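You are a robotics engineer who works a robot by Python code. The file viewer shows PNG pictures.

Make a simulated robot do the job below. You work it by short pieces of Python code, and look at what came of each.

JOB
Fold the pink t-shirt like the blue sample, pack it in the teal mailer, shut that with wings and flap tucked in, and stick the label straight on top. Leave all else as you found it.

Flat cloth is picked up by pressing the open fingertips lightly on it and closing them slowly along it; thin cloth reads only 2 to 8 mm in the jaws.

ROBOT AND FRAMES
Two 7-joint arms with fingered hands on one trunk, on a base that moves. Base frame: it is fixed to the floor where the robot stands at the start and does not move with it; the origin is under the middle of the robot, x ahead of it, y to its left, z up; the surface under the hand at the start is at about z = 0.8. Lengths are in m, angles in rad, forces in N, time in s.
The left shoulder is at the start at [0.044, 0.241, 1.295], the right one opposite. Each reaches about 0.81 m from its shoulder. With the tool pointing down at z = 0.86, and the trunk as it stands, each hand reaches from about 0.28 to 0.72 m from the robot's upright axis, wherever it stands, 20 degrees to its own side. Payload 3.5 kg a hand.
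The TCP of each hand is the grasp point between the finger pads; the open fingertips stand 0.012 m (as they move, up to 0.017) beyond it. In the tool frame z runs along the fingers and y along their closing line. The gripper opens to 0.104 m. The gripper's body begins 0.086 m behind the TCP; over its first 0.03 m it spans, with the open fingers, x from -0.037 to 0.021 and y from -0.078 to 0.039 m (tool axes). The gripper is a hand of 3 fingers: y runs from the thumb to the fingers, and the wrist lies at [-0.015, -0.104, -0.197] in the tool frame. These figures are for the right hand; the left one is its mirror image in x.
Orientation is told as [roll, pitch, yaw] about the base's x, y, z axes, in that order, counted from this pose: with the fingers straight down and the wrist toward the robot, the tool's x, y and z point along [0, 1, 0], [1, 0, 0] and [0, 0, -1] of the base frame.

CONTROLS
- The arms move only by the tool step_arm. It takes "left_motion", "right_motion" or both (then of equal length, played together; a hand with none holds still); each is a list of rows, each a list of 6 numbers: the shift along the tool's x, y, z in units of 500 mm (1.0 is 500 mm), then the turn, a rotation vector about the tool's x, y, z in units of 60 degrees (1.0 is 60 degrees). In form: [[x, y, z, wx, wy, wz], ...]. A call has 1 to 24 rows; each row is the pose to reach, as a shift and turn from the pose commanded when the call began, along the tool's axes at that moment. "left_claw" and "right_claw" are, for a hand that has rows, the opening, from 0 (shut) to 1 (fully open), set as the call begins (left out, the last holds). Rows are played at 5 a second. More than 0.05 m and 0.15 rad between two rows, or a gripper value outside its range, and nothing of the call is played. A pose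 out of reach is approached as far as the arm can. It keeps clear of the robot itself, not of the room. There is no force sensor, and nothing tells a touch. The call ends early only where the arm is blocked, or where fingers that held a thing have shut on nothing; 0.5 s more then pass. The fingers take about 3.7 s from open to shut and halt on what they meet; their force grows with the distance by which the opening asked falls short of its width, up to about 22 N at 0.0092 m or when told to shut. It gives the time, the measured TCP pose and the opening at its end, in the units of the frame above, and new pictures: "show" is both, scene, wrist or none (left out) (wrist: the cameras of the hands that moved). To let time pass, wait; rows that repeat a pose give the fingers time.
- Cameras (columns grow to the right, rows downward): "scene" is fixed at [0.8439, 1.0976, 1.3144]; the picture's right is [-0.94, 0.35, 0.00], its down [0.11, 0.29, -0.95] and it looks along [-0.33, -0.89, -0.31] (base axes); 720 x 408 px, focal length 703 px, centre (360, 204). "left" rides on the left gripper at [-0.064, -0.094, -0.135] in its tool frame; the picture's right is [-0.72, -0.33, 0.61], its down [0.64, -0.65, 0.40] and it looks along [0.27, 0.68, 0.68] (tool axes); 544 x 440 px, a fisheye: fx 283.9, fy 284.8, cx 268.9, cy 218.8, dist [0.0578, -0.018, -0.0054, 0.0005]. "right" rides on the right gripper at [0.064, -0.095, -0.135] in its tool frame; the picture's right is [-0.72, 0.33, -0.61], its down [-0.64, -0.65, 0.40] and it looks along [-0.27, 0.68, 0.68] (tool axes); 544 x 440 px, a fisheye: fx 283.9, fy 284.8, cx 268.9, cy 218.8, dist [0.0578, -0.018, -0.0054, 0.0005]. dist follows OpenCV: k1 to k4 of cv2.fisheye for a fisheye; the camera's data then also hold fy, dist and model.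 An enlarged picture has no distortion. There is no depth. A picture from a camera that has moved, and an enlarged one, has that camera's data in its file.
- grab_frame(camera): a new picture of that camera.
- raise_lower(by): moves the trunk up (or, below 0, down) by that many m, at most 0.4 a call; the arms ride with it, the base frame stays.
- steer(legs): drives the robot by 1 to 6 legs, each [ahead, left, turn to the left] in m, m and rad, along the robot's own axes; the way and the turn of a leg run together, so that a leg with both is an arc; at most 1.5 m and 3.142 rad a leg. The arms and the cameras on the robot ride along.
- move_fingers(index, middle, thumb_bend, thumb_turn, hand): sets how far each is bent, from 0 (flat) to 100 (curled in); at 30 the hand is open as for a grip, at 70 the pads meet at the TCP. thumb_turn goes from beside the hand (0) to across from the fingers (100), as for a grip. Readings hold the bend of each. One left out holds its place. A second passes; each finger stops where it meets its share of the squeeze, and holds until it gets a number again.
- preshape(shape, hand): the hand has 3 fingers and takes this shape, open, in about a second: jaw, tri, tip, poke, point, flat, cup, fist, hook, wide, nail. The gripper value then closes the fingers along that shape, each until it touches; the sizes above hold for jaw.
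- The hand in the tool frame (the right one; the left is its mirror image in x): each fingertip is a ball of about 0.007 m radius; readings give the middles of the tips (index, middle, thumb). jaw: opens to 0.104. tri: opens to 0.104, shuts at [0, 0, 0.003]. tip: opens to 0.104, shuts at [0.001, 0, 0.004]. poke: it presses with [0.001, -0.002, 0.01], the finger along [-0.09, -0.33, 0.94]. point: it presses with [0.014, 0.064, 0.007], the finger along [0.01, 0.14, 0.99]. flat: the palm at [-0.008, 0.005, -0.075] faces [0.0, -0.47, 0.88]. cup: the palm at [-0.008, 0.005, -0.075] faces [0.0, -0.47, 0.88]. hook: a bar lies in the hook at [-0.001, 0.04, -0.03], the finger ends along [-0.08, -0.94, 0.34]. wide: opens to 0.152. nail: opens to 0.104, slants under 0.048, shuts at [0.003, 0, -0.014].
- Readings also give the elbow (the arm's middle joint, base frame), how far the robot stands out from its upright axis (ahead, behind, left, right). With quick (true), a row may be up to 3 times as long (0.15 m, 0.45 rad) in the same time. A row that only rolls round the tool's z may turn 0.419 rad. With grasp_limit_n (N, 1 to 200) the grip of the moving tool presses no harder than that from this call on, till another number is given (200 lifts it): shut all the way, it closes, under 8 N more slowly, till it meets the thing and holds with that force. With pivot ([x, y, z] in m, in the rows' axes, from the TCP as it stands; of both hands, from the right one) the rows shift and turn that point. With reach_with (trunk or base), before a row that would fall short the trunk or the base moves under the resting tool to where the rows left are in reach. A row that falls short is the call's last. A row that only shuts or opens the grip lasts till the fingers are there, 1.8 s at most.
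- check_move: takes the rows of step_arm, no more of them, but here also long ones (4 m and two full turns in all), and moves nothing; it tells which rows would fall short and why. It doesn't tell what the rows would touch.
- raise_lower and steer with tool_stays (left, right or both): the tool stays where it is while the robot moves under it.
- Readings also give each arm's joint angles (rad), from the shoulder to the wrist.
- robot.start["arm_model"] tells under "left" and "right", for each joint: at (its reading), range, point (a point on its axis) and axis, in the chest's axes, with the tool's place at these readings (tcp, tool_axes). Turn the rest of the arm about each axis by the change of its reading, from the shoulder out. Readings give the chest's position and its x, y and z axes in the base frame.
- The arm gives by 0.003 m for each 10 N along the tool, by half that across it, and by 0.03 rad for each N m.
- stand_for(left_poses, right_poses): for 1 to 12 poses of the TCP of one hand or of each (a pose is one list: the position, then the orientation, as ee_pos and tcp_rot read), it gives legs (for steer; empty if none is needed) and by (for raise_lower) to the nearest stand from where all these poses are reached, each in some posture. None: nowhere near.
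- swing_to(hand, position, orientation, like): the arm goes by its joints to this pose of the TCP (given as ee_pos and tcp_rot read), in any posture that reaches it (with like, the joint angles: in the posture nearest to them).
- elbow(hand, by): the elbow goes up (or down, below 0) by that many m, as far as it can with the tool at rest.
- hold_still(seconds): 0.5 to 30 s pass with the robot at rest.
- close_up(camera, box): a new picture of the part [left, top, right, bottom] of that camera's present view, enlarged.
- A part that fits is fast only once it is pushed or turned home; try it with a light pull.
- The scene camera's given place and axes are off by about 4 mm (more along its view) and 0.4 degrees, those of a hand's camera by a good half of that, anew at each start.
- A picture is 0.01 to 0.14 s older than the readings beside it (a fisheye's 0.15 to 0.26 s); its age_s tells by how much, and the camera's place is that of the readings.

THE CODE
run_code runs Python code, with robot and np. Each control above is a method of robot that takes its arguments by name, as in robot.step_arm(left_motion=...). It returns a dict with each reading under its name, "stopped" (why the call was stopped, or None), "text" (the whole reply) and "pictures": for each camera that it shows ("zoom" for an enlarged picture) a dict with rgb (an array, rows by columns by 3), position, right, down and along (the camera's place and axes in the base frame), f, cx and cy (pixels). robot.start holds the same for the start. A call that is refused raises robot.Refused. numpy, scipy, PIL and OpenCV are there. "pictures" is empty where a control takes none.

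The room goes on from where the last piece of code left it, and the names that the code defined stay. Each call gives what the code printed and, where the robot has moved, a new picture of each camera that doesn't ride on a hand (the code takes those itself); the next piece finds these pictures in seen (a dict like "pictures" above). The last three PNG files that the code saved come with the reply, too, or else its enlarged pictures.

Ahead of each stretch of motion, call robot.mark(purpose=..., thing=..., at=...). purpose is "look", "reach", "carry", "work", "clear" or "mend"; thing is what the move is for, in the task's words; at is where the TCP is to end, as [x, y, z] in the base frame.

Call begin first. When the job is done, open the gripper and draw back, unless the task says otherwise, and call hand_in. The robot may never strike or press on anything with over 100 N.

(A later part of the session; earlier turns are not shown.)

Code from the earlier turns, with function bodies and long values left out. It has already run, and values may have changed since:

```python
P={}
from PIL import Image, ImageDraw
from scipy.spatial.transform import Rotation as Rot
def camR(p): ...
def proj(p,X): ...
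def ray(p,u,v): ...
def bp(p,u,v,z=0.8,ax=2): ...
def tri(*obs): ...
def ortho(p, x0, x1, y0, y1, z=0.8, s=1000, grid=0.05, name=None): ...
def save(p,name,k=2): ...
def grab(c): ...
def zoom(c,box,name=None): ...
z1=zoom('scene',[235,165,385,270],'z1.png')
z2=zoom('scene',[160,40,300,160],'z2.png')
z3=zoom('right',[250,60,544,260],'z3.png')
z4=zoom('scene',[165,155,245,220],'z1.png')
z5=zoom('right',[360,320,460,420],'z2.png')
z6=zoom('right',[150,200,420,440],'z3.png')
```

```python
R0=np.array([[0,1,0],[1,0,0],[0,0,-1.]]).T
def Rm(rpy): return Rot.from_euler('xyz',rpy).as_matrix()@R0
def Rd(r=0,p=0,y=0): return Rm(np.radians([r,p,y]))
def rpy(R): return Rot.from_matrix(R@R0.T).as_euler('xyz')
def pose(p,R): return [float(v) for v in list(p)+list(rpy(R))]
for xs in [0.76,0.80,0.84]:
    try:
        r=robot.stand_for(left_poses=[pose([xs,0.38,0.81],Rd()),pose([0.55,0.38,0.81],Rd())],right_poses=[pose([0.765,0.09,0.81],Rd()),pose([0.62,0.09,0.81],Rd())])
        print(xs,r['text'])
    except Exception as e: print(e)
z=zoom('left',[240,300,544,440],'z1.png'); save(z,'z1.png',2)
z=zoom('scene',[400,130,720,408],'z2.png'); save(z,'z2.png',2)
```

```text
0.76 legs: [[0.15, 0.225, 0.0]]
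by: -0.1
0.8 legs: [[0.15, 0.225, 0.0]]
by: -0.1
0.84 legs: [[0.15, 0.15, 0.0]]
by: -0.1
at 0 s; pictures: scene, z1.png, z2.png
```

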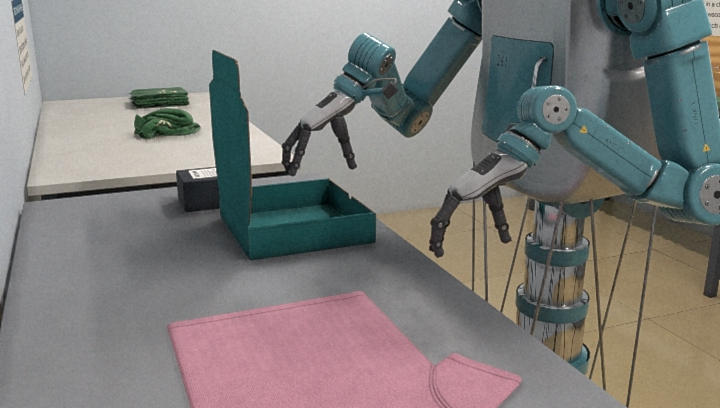

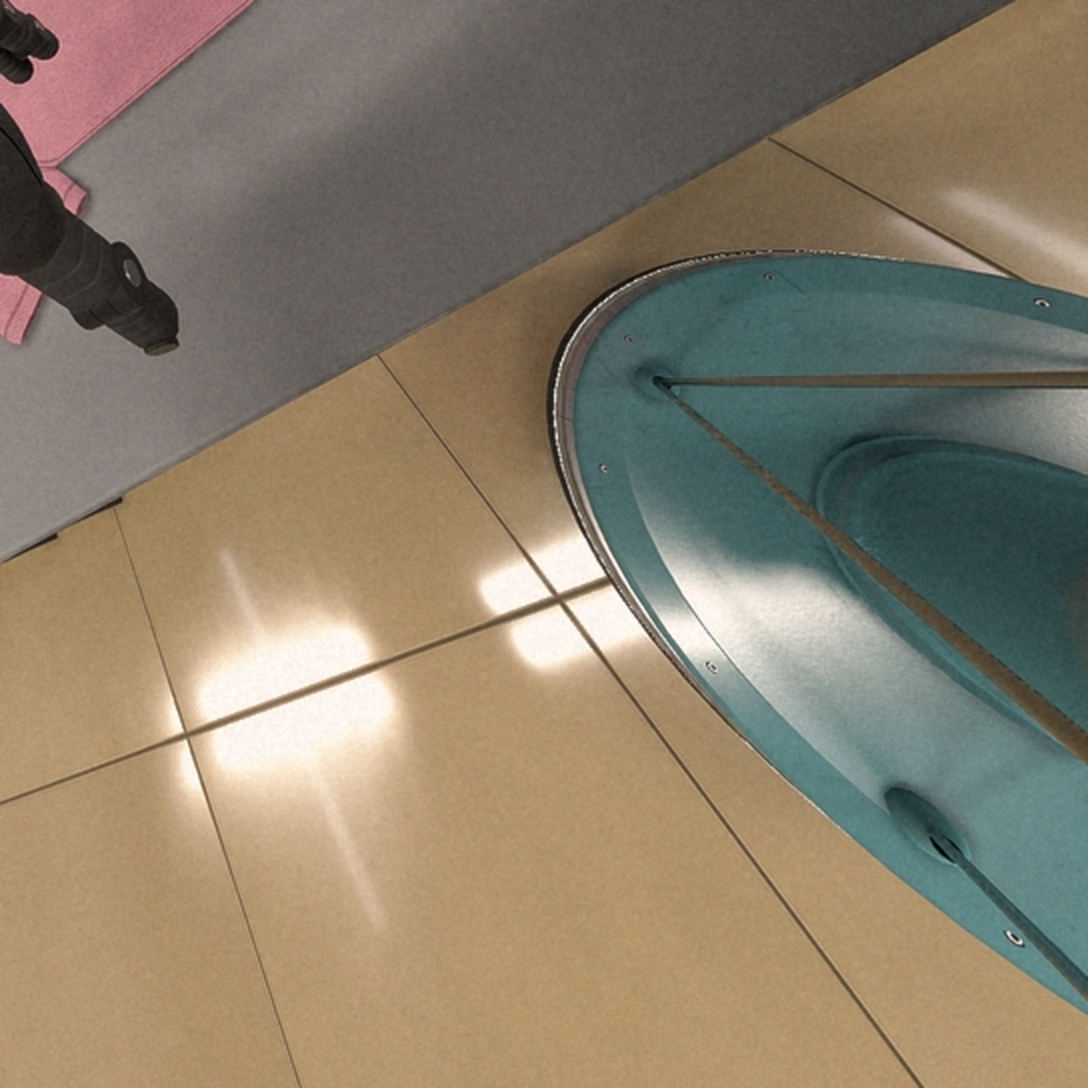

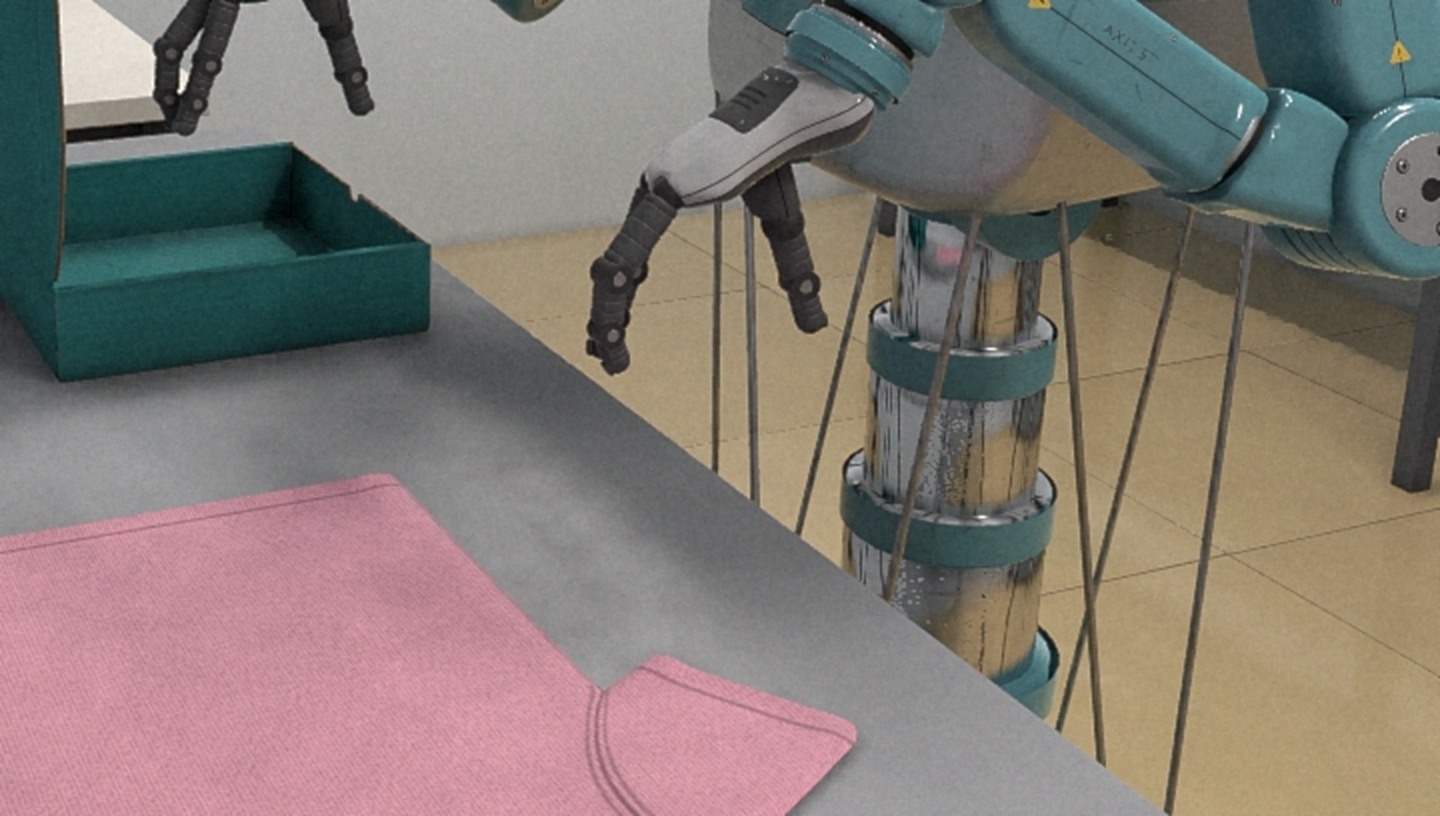

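```python
AM=robot.start['arm_model']
def fk_chest(h,q,full=False):
    m=AM[h]; R=np.eye(3); t=np.zeros(3); pts=[]
    for i in range(7):
        a=np.array(m['axis'][i]); a/=np.linalg.norm(a); p=np.array(m['point'][i])
        pts.append(R@p+t)
        Ri=Rot.from_rotvec(a*(q[i]-m['at'][i])).as_matrix(); ti=p-Ri@p
        t=R@ti+t; R=R@Ri
    pos=R@np.array(m['tcp'])+t; Rt=R@np.array(m['tool_axes']).T
    return (pos,Rt,np.array(pts)) if full else (pos,Rt)
from scipy.optimize import least_squares
def ik(h,p,R,chest,CR,q0=None,margin=0.03):
    m=AM[h]; rg=np.array(m['range']); lo=rg[:,0]+margin; hi=rg[:,1]-margin
    q0=np.clip(np.array(m['at'] if q0 is None else q0),lo+1e-4,hi-1e-4)
    pc=CR.T@(np.array(p)-chest); Rc=CR.T@R
    def f(q):
        a,b=fk_chest(h,q)
        return np.r_[a-pc,0.2*Rot.from_matrix(Rc.T@b).as_rotvec(),0.002*(q-q0)]
    s=least_squares(f,q0,bounds=(lo,hi))
    e=f(s.x); pts=fk_chest(h,s.x,True)[2]@CR.T+chest
    return s.x,np.linalg.norm(e[:3]),np.linalg.norm(e[3:6])/0.2,pts
S=robot.start
CMD={h:[np.array(S[h+'_ee_pos']),Rm(S[h+'_tcp_rot'])] for h in ('left','right')}
LAST=S
def meas(h,r=None):
    r=r or LAST; return np.array(r[h+'_ee_pos']),Rm(r[h+'_tcp_rot'])
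def sync(r=None,hs=('left','right')):
    for h in hs: CMD[h]=list(meas(h,r))
def row(cur,p,R):
    return [float(v) for v in np.r_[cur[1].T@(np.array(p)-cur[0])/0.5,Rot.from_matrix(cur[1].T@R).as_rotvec()/(np.pi/3)]]
def rep(r=None):
    r=r or LAST
    print('t',r['clock'],'stopped:',r['stopped'])
    for h in ('left','right'):
        print(' ',h,np.round(r[h+'_ee_pos'],4),np.degrees(r[h+'_tcp_rot']).round(1),'w',r[h+'_grip_width'],'err',(np.array(r[h+'_ee_pos'])-CMD[h][0]).round(4),'elb',r[h+'_elbow'])
def check(L=None,R=None):
    kw={}
    if L: kw['left_motion']=[row(CMD['left'],p,r) for p,r in L]
    if R: kw['right_motion']=[row(CMD['right'],p,r) for p,r in R]
    t=robot.check_move(**kw)['text']; print(t); return t
check(L=[([0.70,0.30,0.83],Rd()),([0.74,0.30,0.83],Rd()),([0.78,0.30,0.83],Rd())])
for h in ('left','right'):
    pts=np.array(AM[h]['point']); print(np.linalg.norm(pts[3]-pts[1]),np.linalg.norm(pts[5]-pts[3]),np.linalg.norm(pts[5]-np.array(AM[h]['tcp'])))
for by in [0]:
    r=robot.stand_for(left_poses=[pose([0.76,0.3,0.81],Rd())]); print(r['text'])
    r=robot.stand_for(left_poses=[pose([0.72,0.3,0.81],Rd())]); print(r['text'])
    r=robot.stand_for(left_poses=[pose([0.80,0.3,0.81],Rd())]); print(r['text'])
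```

```text
left hand would fall short: row 1, 2, 3 (row 1: the arm is stretched; short by 0.036 m and 0.0 rad; the last pose is in reach with the trunk moved by -0.3 m; with reach_with the robot looks for a place from which the rows are in reach)
left fingertips at the last pose, as now bent (base frame): [[0.838, 0.294, 0.827], [0.839, 0.311, 0.826], [0.721, 0.3, 0.828]]
0.3029849006138755 0.27988636980031734 0.22374279876679828
0.30300339932086573 0.2798222650183505 0.22371703109061675
legs: [[0.075, 0.0, 0.0], [0.0, 0.0, -0.262]]
by: -0.2
legs: [[0.075, 0.0, 0.0]]
by: -0.2
legs: [[0.15, 0.075, 0.0], [0.0, 0.0, -0.262]]
by: -0.1
at 0 s; pictures: scene
```

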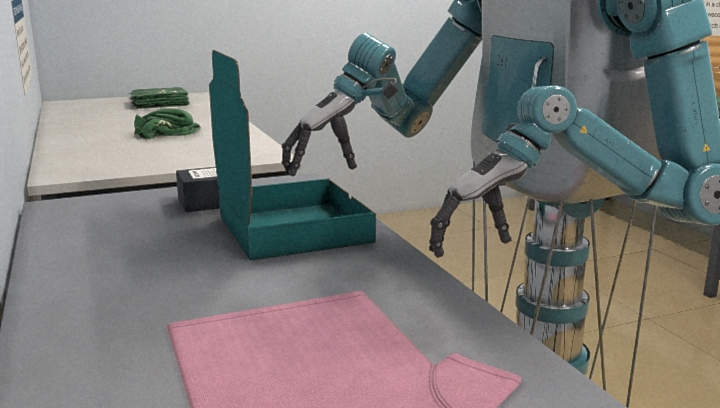

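```python
from scipy.interpolate import PchipInterpolator, CubicSpline
from scipy.spatial.transform import Slerp
def step(L=None,R=None,lc=None,rc=None,**kw):
    """L,R: lists of absolute (p,R) per row"""
    global LAST
    n=len(L or R); 
    if L and R: assert len(L)==len(R)
    nch=int(np.ceil(n/24)); b=np.linspace(0,n,nch+1).round().astype(int)
    for i,j in zip(b[:-1],b[1:]):
        a=dict(kw)
        if L:
            a['left_motion']=[row(CMD['left'],p,r) for p,r in L[i:j]]
            if lc is not None: a['left_claw']=float(lc)
        if R:
            a['right_motion']=[row(CMD['right'],p,r) for p,r in R[i:j]]
            if rc is not None: a['right_claw']=float(rc)
        r=robot.step_arm(**a); LAST=r
        if L: CMD['left']=[np.array(L[j-1][0],float),L[j-1][1]]
        if R: CMD['right']=[np.array(R[j-1][0],float),R[j-1][1]]
        if r['stopped']:
            print('STOPPED',r['text']); sync(r,[h for h,x in (('left',L),('right',R)) if x]); break
    return r
def curve(h,wps,start=None):
    """smooth curve through waypoints (p,R) from the commanded pose; returns f(s), s in 0..1 and cost lengths"""
    pts=[start or CMD[h]]+[(np.array(p,float),R) for p,R in wps]
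    d=[max(np.linalg.norm(b[0]-a[0]),Rot.from_matrix(a[1].T@b[1]).magnitude()/3,1e-5) for a,b in zip(pts[:-1],pts[1:])]
    t=np.r_[0,np.cumsum(d)]; T=t[-1]; t/=T
    Pp=PchipInterpolator(t,np.array([p for p,_ in pts])); Sl=Slerp(t,Rot.from_matrix([R for _,R in pts]))
    return (lambda s:(Pp(s),Sl(min(max(s,0),1)).as_matrix())),T
def sample(f,n,ease=True):
    s=np.arange(1,n+1)/n
    if ease and n>3: s=0.5*s+0.5*(3*s**2-2*s**3)
    return [f(x) for x in s]
def maxstep(cur,rows):
    a=[cur]+rows
    return max(np.linalg.norm(np.array(y[0])-x[0]) for x,y in zip(a[:-1],a[1:])),max(Rot.from_matrix(x[1].T@y[1]).magnitude() for x,y in zip(a[:-1],a[1:]))
def plan(L=None,R=None,v=0.04,w=0.14,nmin=1,ease=True):
    fs={h:curve(h,x)[0] for h,x in (('left',L),('right',R)) if x}
    n=nmin
    while True:
        rows={h:sample(f,n,ease) for h,f in fs.items()}
        if all(maxstep(CMD[h],rows[h])[0]<=v and maxstep(CMD[h],rows[h])[1]<=w for h in rows): break
        n+=1
    return rows.get('left'),rows.get('right')
def go(L=None,R=None,lc=None,rc=None,v=0.04,w=0.14,nmin=1,ease=True,**kw):
    a,b=plan(L,R,v,w,nmin,ease)
    r=step(a,b,lc,rc,**kw); rep(r); return r
def ctl(name,resync=True,**kw):
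    global LAST
    r=getattr(robot,name)(**kw); LAST=r
    if resync: sync(r)
    return r
robot.mark(purpose='reach',thing='pink t-shirt',at=[0.366,0.474,0.9425])
r=ctl('steer',legs=[[0.03,0.24,-0.004]])
print(r['text'])
P1={c:grab(c) for c in ('left','right')}
save(P1['left'],'left.png');save(P1['right'],'right.png')
```

```text
clock: 2.1
left_ee_pos: [0.3658, 0.4749, 0.9423]
left_tcp_rot: [0.0, 0.0, 0.0]
left_grip_width: 0.1037
left_shape: jaw
left_bend: [30.0, 30.0, 30.0, 97.0]
left_fingertips: [[-0.0055, 0.0584, 0.0028], [0.0111, 0.0589, 0.0041], [0.0005, -0.0593, 0.0022]]
left_joint angles: [-0.197, 0.276, -0.086, 2.478, 0.099, -1.545, 0.269]
left_elbow: [0.025, 0.56, 1.007]
right_ee_pos: [0.4905, 0.1362, 0.9883]
right_tcp_rot: [0.0, 0.0, 0.002]
right_grip_width: 0.1036
right_shape: jaw
right_bend: [30.0, 30.0, 30.0, 97.0]
right_fingertips: [[0.0063, 0.0588, 0.0032], [-0.011, 0.0588, 0.0046], [0.0002, -0.0585, 0.0023]]
right_joint angles: [0.55, 0.274, -0.679, 2.042, 0.108, -1.742, 0.737]
right_elbow: [0.231, -0.065, 1.044]
trunk travel left (down, up): [-0.391, 0.363]
robot x, y, heading: [0.0307, 0.2414, 0.002]
stands out: [0.54, 0.24, 0.38, 0.37]
chest position: [0.0538, 0.2406, 1.2967]
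chest axes: [[0.9978, 0.0001, -0.0664], [-0.0001, 1.0, -0.0005], [0.0664, 0.0005, 0.9978]]
at 2 s; pictures: scene, left.png, right.png
```

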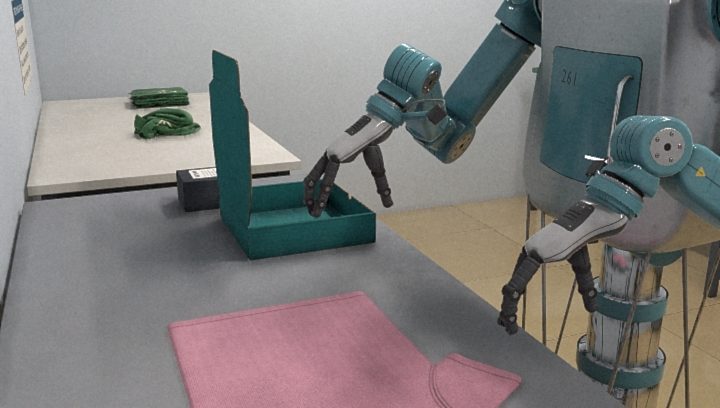

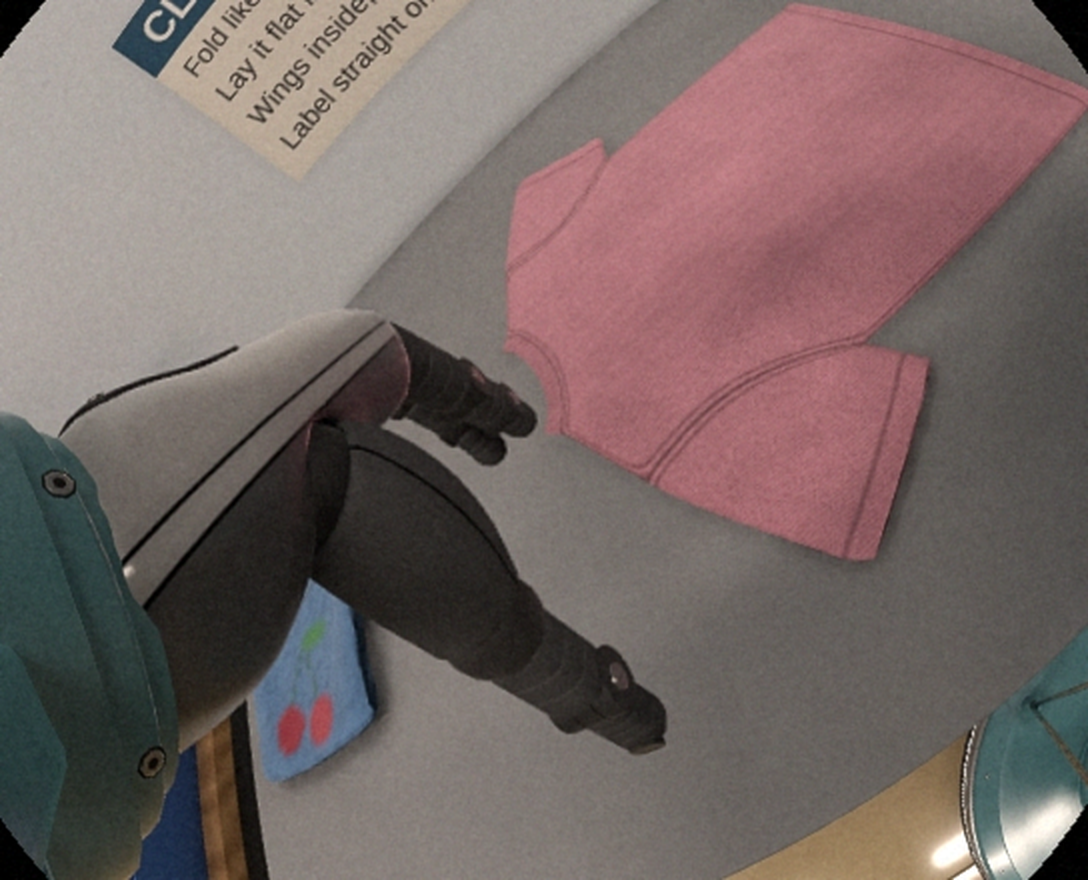

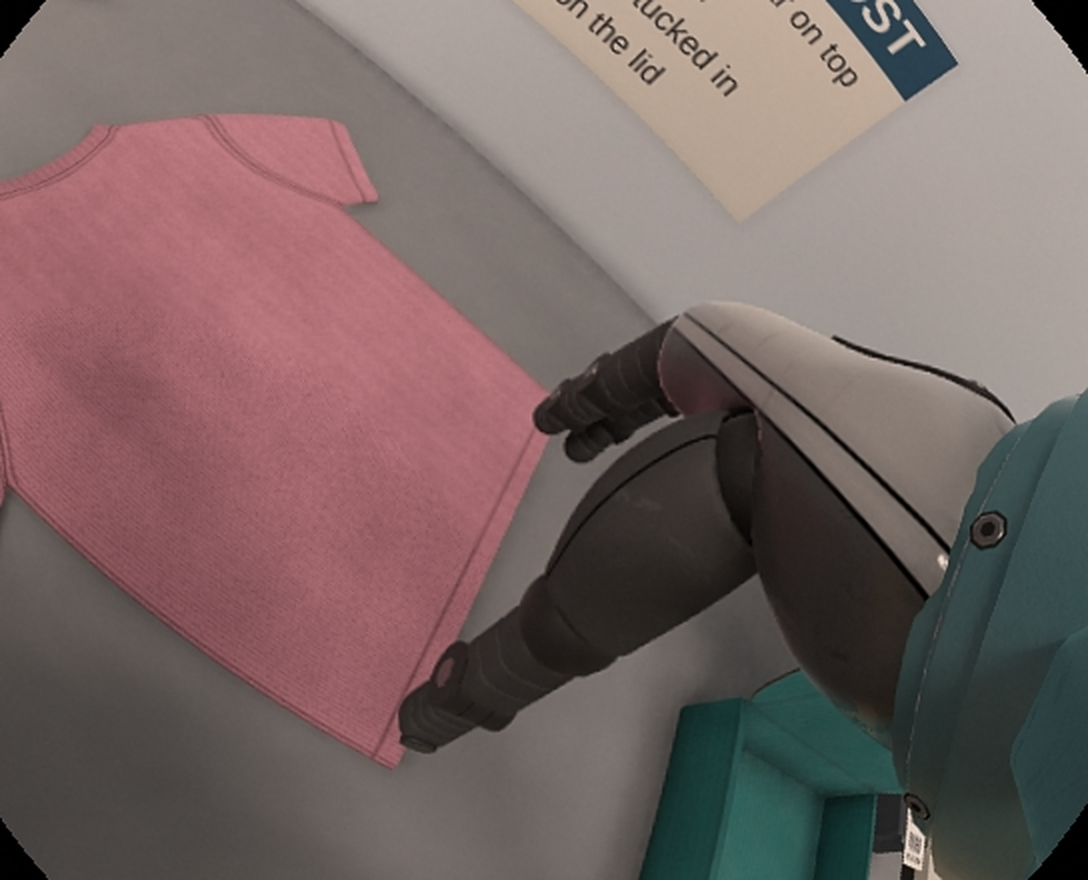

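```python
l0,r0,l1,r1=P['left'],P['right'],P1['left'],P1['right']
print('hem far',tri((l0,611/2,135/2),(r0,380/2,210/2),(l1,790/2,3/2)))
print('hem near',tri((l0,852/2,284/2),(r0,81/2,468/2),(r1,393/2,769/2)))
print('near sleeve tip',tri((l0,495/2,746/2),(l1,874/2,559/2)))
print('far sleeve low',tri((l0,430/2,286/2),(r0,228/2,45/2),(l1,601/2,139/2),(r1,378/2,200/2)))
print('far sleeve tip',tri((l1,518/2,186/2),(r1,344/2,123/2)))
print('far neck',tri((l1,505/2,349/2),(r1,96/2,125/2)))
print('cherry1',tri((l0,197/2,772/2),(l1,290/2,729/2)))
print('cherry2',tri((l0,208/2,770/2),(l1,321/2,718/2)))
ortho(l1,0.25,0.95,0.0,1.0,z=0.80,s=1400,name='o1.png')
ortho(r1,0.25,0.95,0.0,0.6,z=0.80,s=1400,name='o2.png')
z=zoom('left',[100,270,230,410],'z1.png'); save(z,'z1.png',2)
```

```text
hem far (array([0.7752, 0.0632, 0.7999]), [0.0006, 0.0003, 0.0004])
hem near (array([0.4434, 0.0599, 0.7995]), [0.0002, 0.001, 0.0009])
near sleeve tip (array([0.3443, 0.3977, 0.8006]), [0.0011, 0.0011])
far sleeve low (array([0.8136, 0.313 , 0.8005]), [0.0021, 0.001, 0.0011, 0.0006])
far sleeve tip (array([0.8815, 0.4078, 0.7925]), [0.0007, 0.0007])
far neck (array([0.6561, 0.5115, 0.8008]), [0.0003, 0.0003])
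cherry1 (array([0.4843, 0.873 , 0.7995]), [0.0006, 0.0006])
cherry2 (array([0.4598, 0.7906, 0.8188]), [0.0006, 0.0006])
at 2 s; pictures: o1.png, o2.png, z1.png
```

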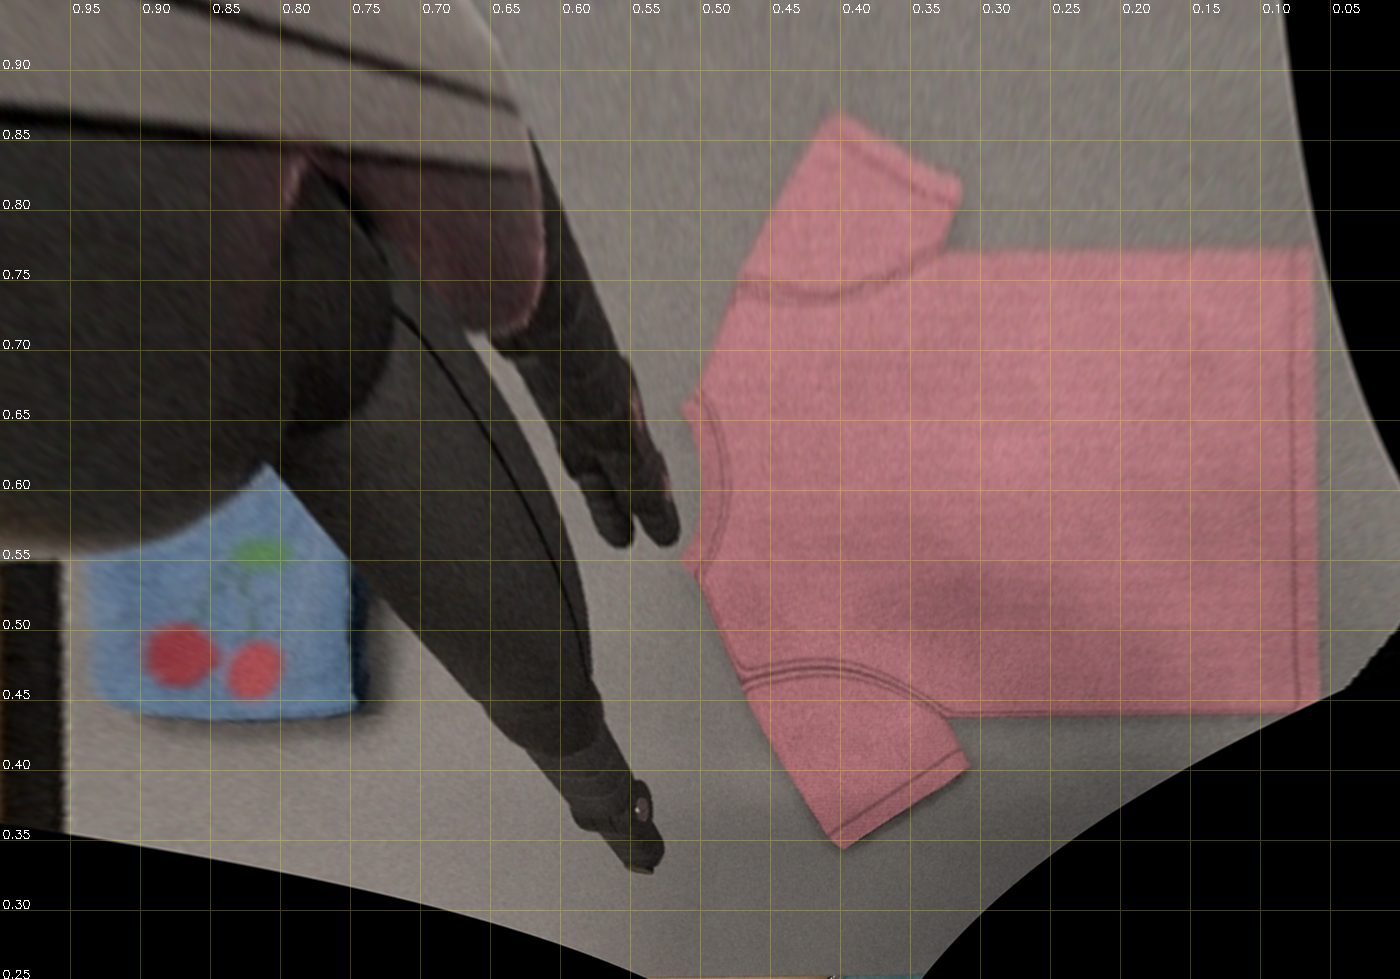

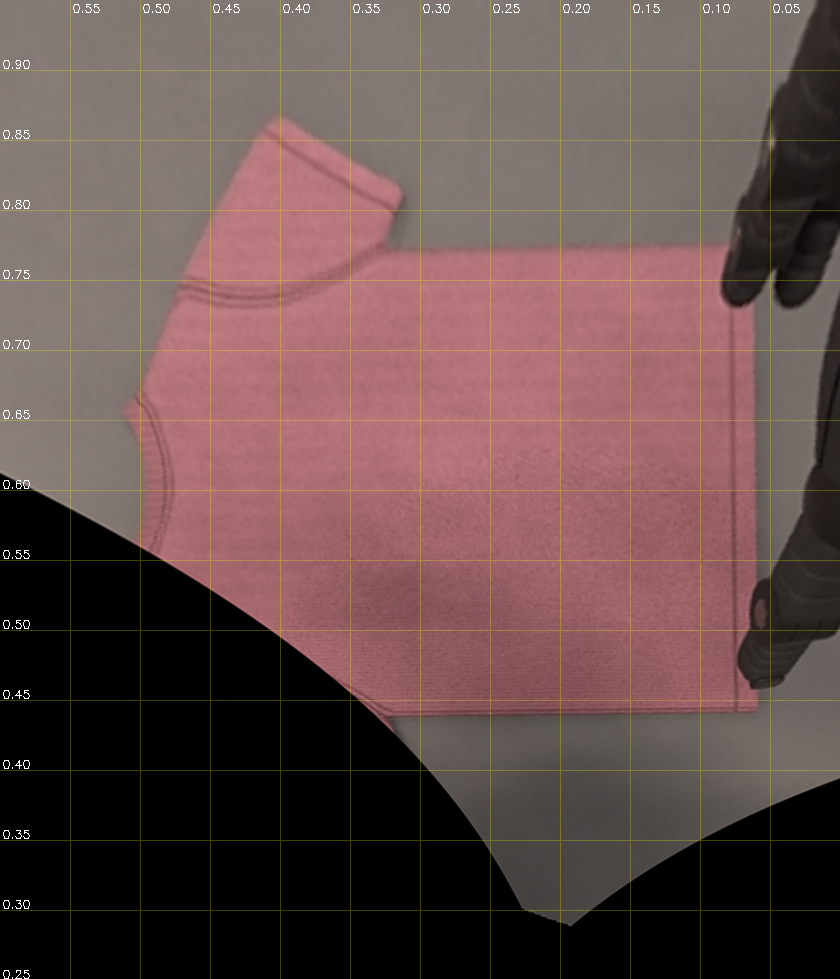

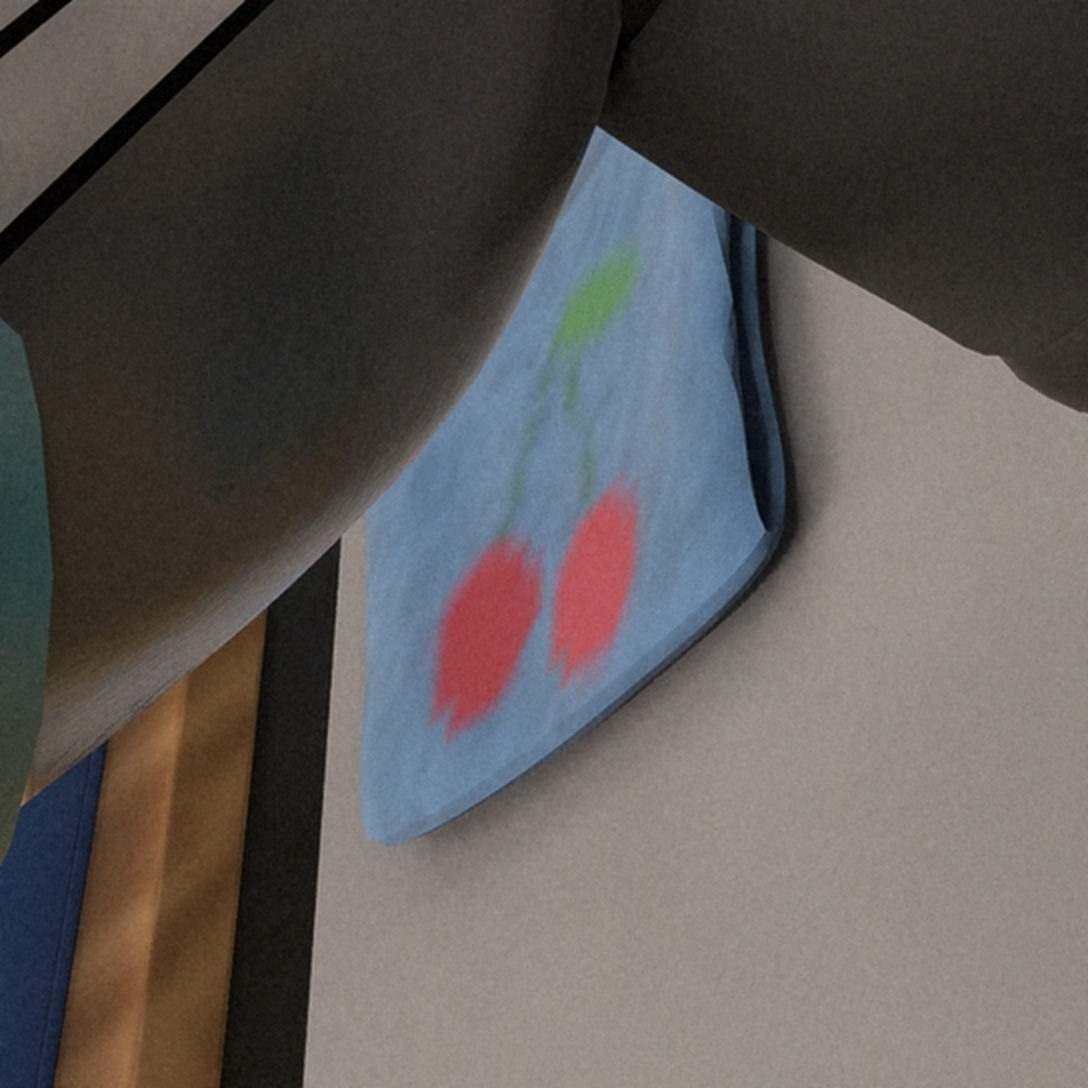

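```python
def campose(h,p,R):
    ref=P[h]; p0,Rr=meas(h,S)
    off=Rr.T@(ref['position']-p0); C=camR(ref)@Rr
    d=dict(ref); d['position']=np.array(p)+R@off; M=C@R.T; d['right'],d['down'],d['along']=M; return d
samp=np.array([[0.42,0.72,0.82],[0.42,0.92,0.82],[0.68,0.72,0.82],[0.68,0.92,0.82]])
for p,y in [([0.42,0.55,1.0],55),([0.40,0.54,1.0],60),([0.40,0.52,1.0],65)]:
    c=campose('left',p,Rd(0,0,y)); print(c['position'].round(3),(proj(c,samp)*2).round().tolist())
    check(L=[(p,Rd(0,0,y))])
```

```text
[0.417 0.436 1.136] [[540.0, 543.0], [404.0, 483.0], [662.0, 254.0], [510.0, 265.0]]
every row is in reach
left fingertips at the last pose, as now bent (base frame): [[0.458, 0.594, 0.997], [0.445, 0.604, 0.996], [0.386, 0.501, 0.998]]
[0.407 0.426 1.136] [[552.0, 497.0], [423.0, 434.0], [689.0, 222.0], [539.0, 226.0]]
every row is in reach
left fingertips at the last pose, as now bent (base frame): [[0.434, 0.587, 0.997], [0.42, 0.596, 0.996], [0.37, 0.488, 0.998]]
[0.417 0.407 1.136] [[547.0, 470.0], [431.0, 401.0], [701.0, 208.0], [556.0, 203.0]]
every row is in reach
left fingertips at the last pose, as now bent (base frame): [[0.43, 0.57, 0.997], [0.415, 0.578, 0.996], [0.375, 0.466, 0.998]]
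at 2 s; pictures: scene
```

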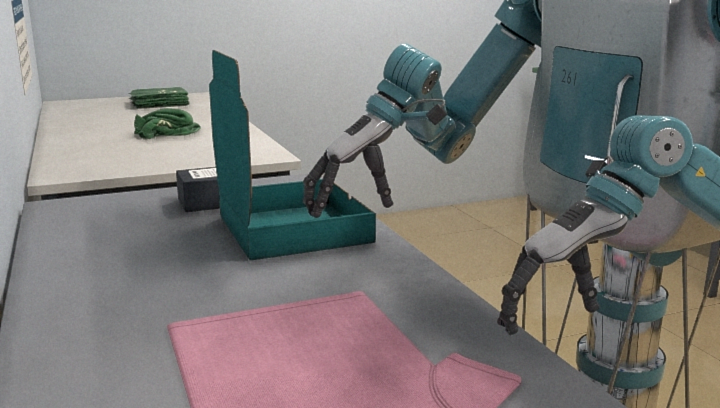

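```python
robot.mark(purpose='look',thing='blue sample',at=[0.41,0.52,0.99])
go(L=[([0.41,0.52,0.99],Rd(0,0,48))])
l2=grab('left'); save(l2,'left.png')
ortho(l2,0.3,0.85,0.55,1.05,z=0.82,s=2000,name='o1.png')
```

```text
t 4.1 stopped: None
  left [0.4102 0.5203 0.9905] [-0.1 -0.1 47.9] w 0.1037 err [0.0002 0.0003 0.0005] elb [0.13, 0.507, 0.998]
  right [0.4905 0.1362 0.9881] [0. 0. 0.] w 0.1036 err [ 0.      0.     -0.0002] elb [0.231, -0.064, 1.044]
at 4 s; pictures: scene, left.png, o1.png
```

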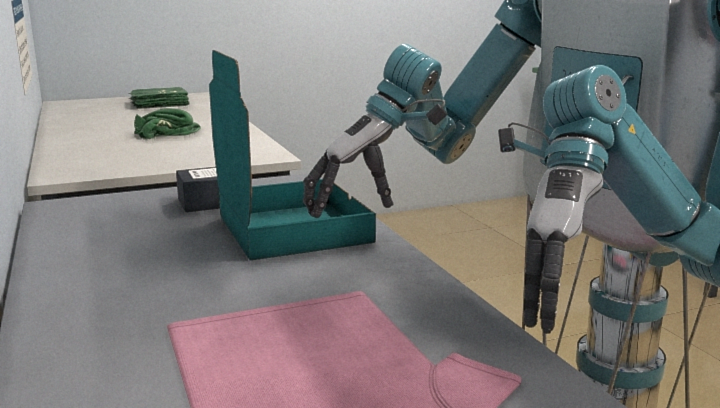

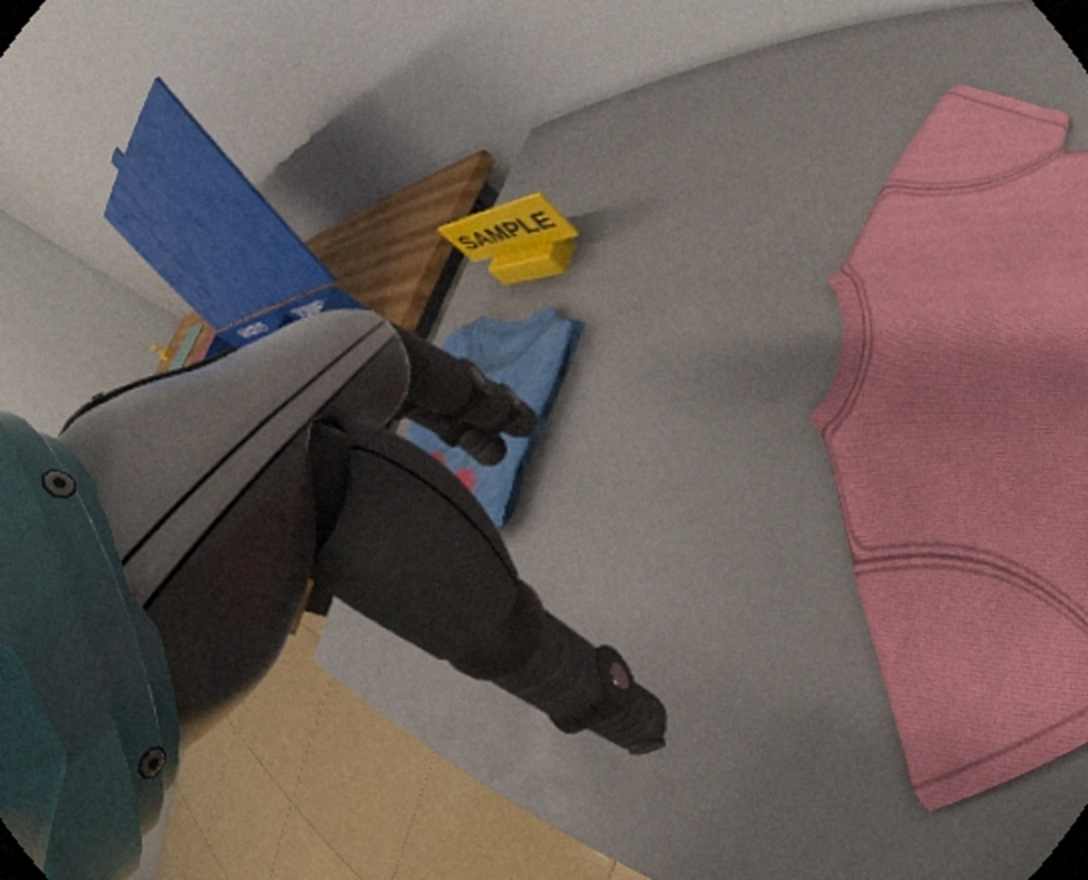

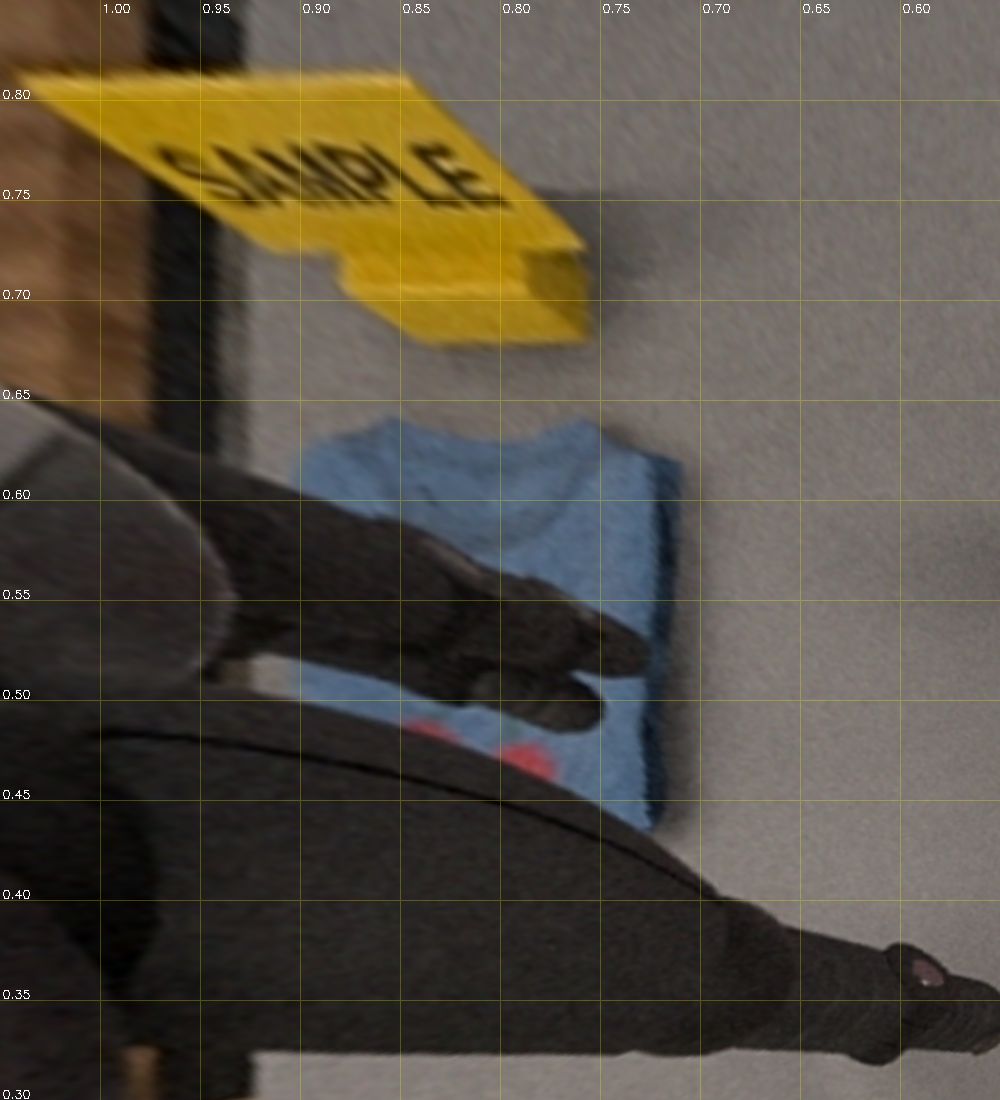

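```python
z=zoom('left',[190,140,320,280]); save(z,'z1.png',2)
for zz,n in ((0.815,'o1.png'),):
    a=ortho(l1,0.38,0.70,0.68,0.96,z=zz,s=2500); b=ortho(z,0.38,0.70,0.68,0.96,z=zz,s=2500)
    Image.fromarray(np.hstack([a,b])).save(n)
```

```text
at 4 s; pictures: z1.png, o1.png
```

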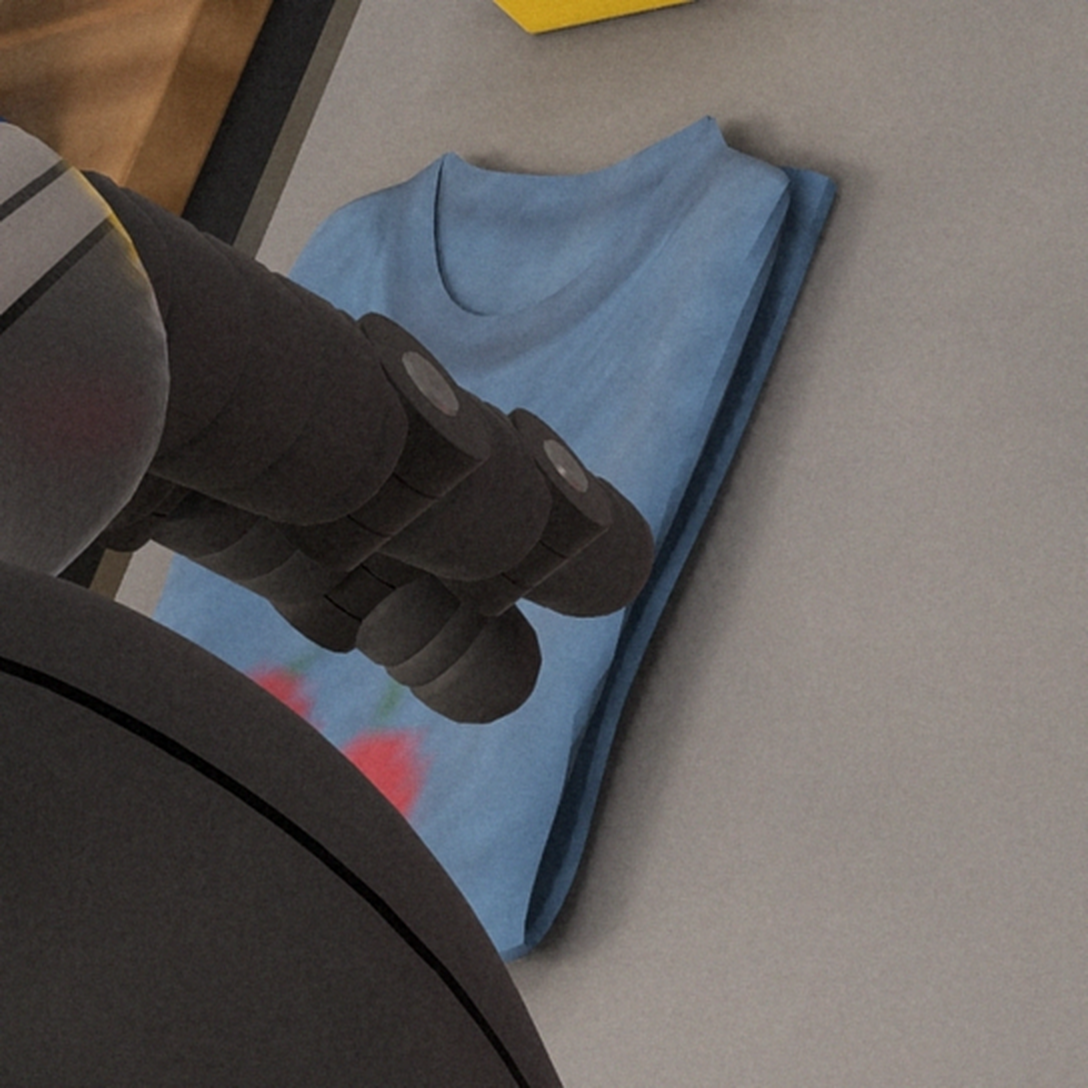

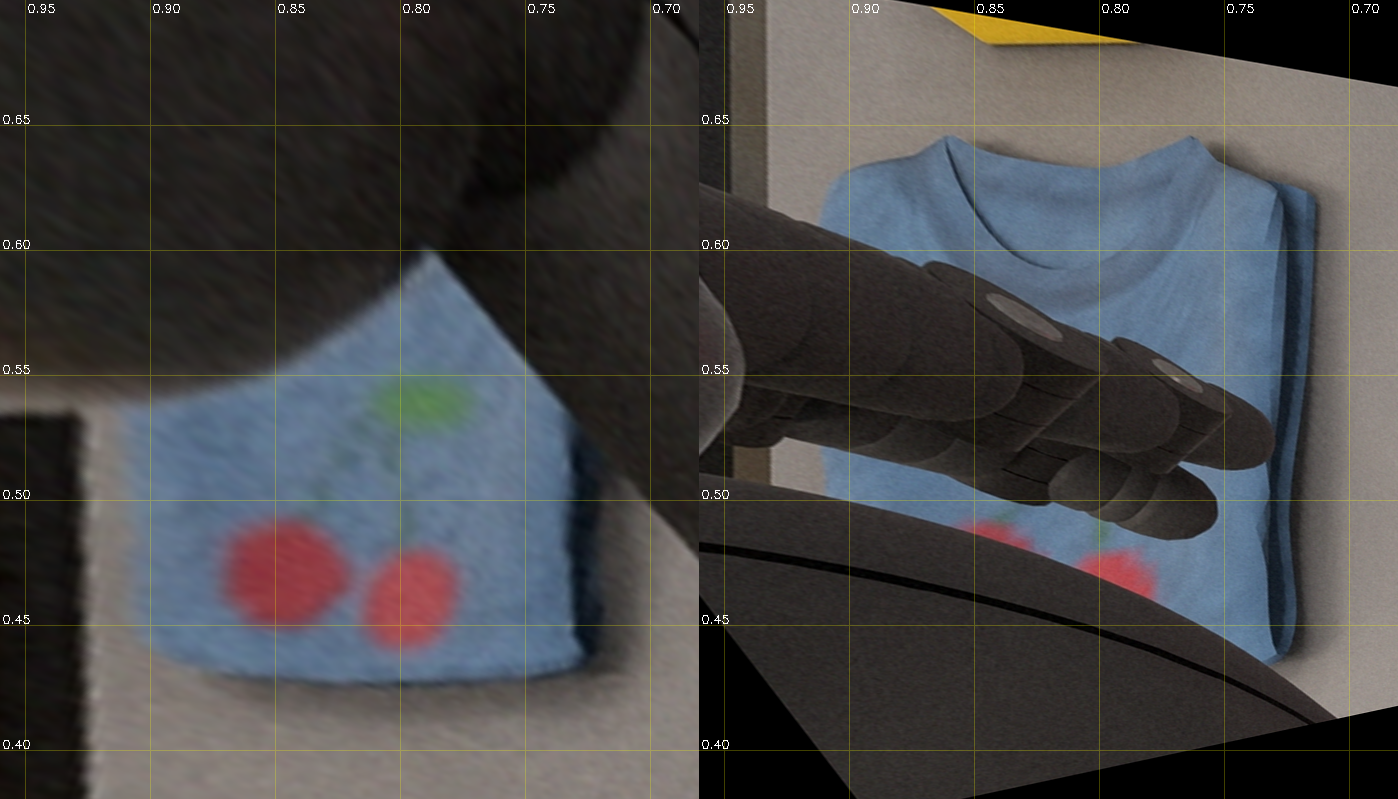

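```python
robot.mark(purpose='reach',thing='pink t-shirt, near sleeve and hem corner',at=[0.377,0.391,0.83])
r=go(L=[([0.385,0.42,0.89],Rd(0,0,12)),([0.377,0.391,0.83],Rd())],R=[([0.470,0.095,0.89],Rd()),([0.467,0.088,0.83],Rd())],lc=0.32,rc=0.29,nmin=13)
for h in ('left','right'): print(r[h+'_fingertips'],r[h+'_bend'])
def tips(h,r=None):
    r=r or LAST; p,R=meas(h,r); return (np.array(r[h+'_fingertips'])@R.T+p).round(4)
print(tips('left'),tips('right'))
save(grab('left'),'left.png');save(grab('right'),'right.png')
```

```text
t 7.2 stopped: None
  left [0.3772 0.3909 0.8303] [-0.1  0.  -0.1] w 0.0344 err [ 0.0002 -0.0001  0.0003] elb [0.038, 0.557, 1.005]
  right [0.4664 0.0883 0.8299] [0. 0. 0.] w 0.0296 err [-0.0006  0.0003 -0.0001] elb [0.146, -0.105, 1.021]
[[-0.0066, 0.0235, 0.0034], [0.0107, 0.0241, 0.0039], [0.0001, -0.0243, 0.0024]] [57.0, 57.0, 57.0, 100.0]
[[0.0054, 0.0222, 0.0037], [-0.011, 0.0223, 0.0045], [0.0004, -0.0227, 0.0029]] [59.0, 59.0, 59.0, 100.0]
[[0.4007 0.3842 0.8269]
 [0.4013 0.4015 0.8264]
 [0.3529 0.391  0.8279]] [[0.4886 0.0937 0.8262]
 [0.4887 0.0773 0.8254]
 [0.4437 0.0887 0.827 ]]
at 7 s; pictures: scene, left.png, right.png
```

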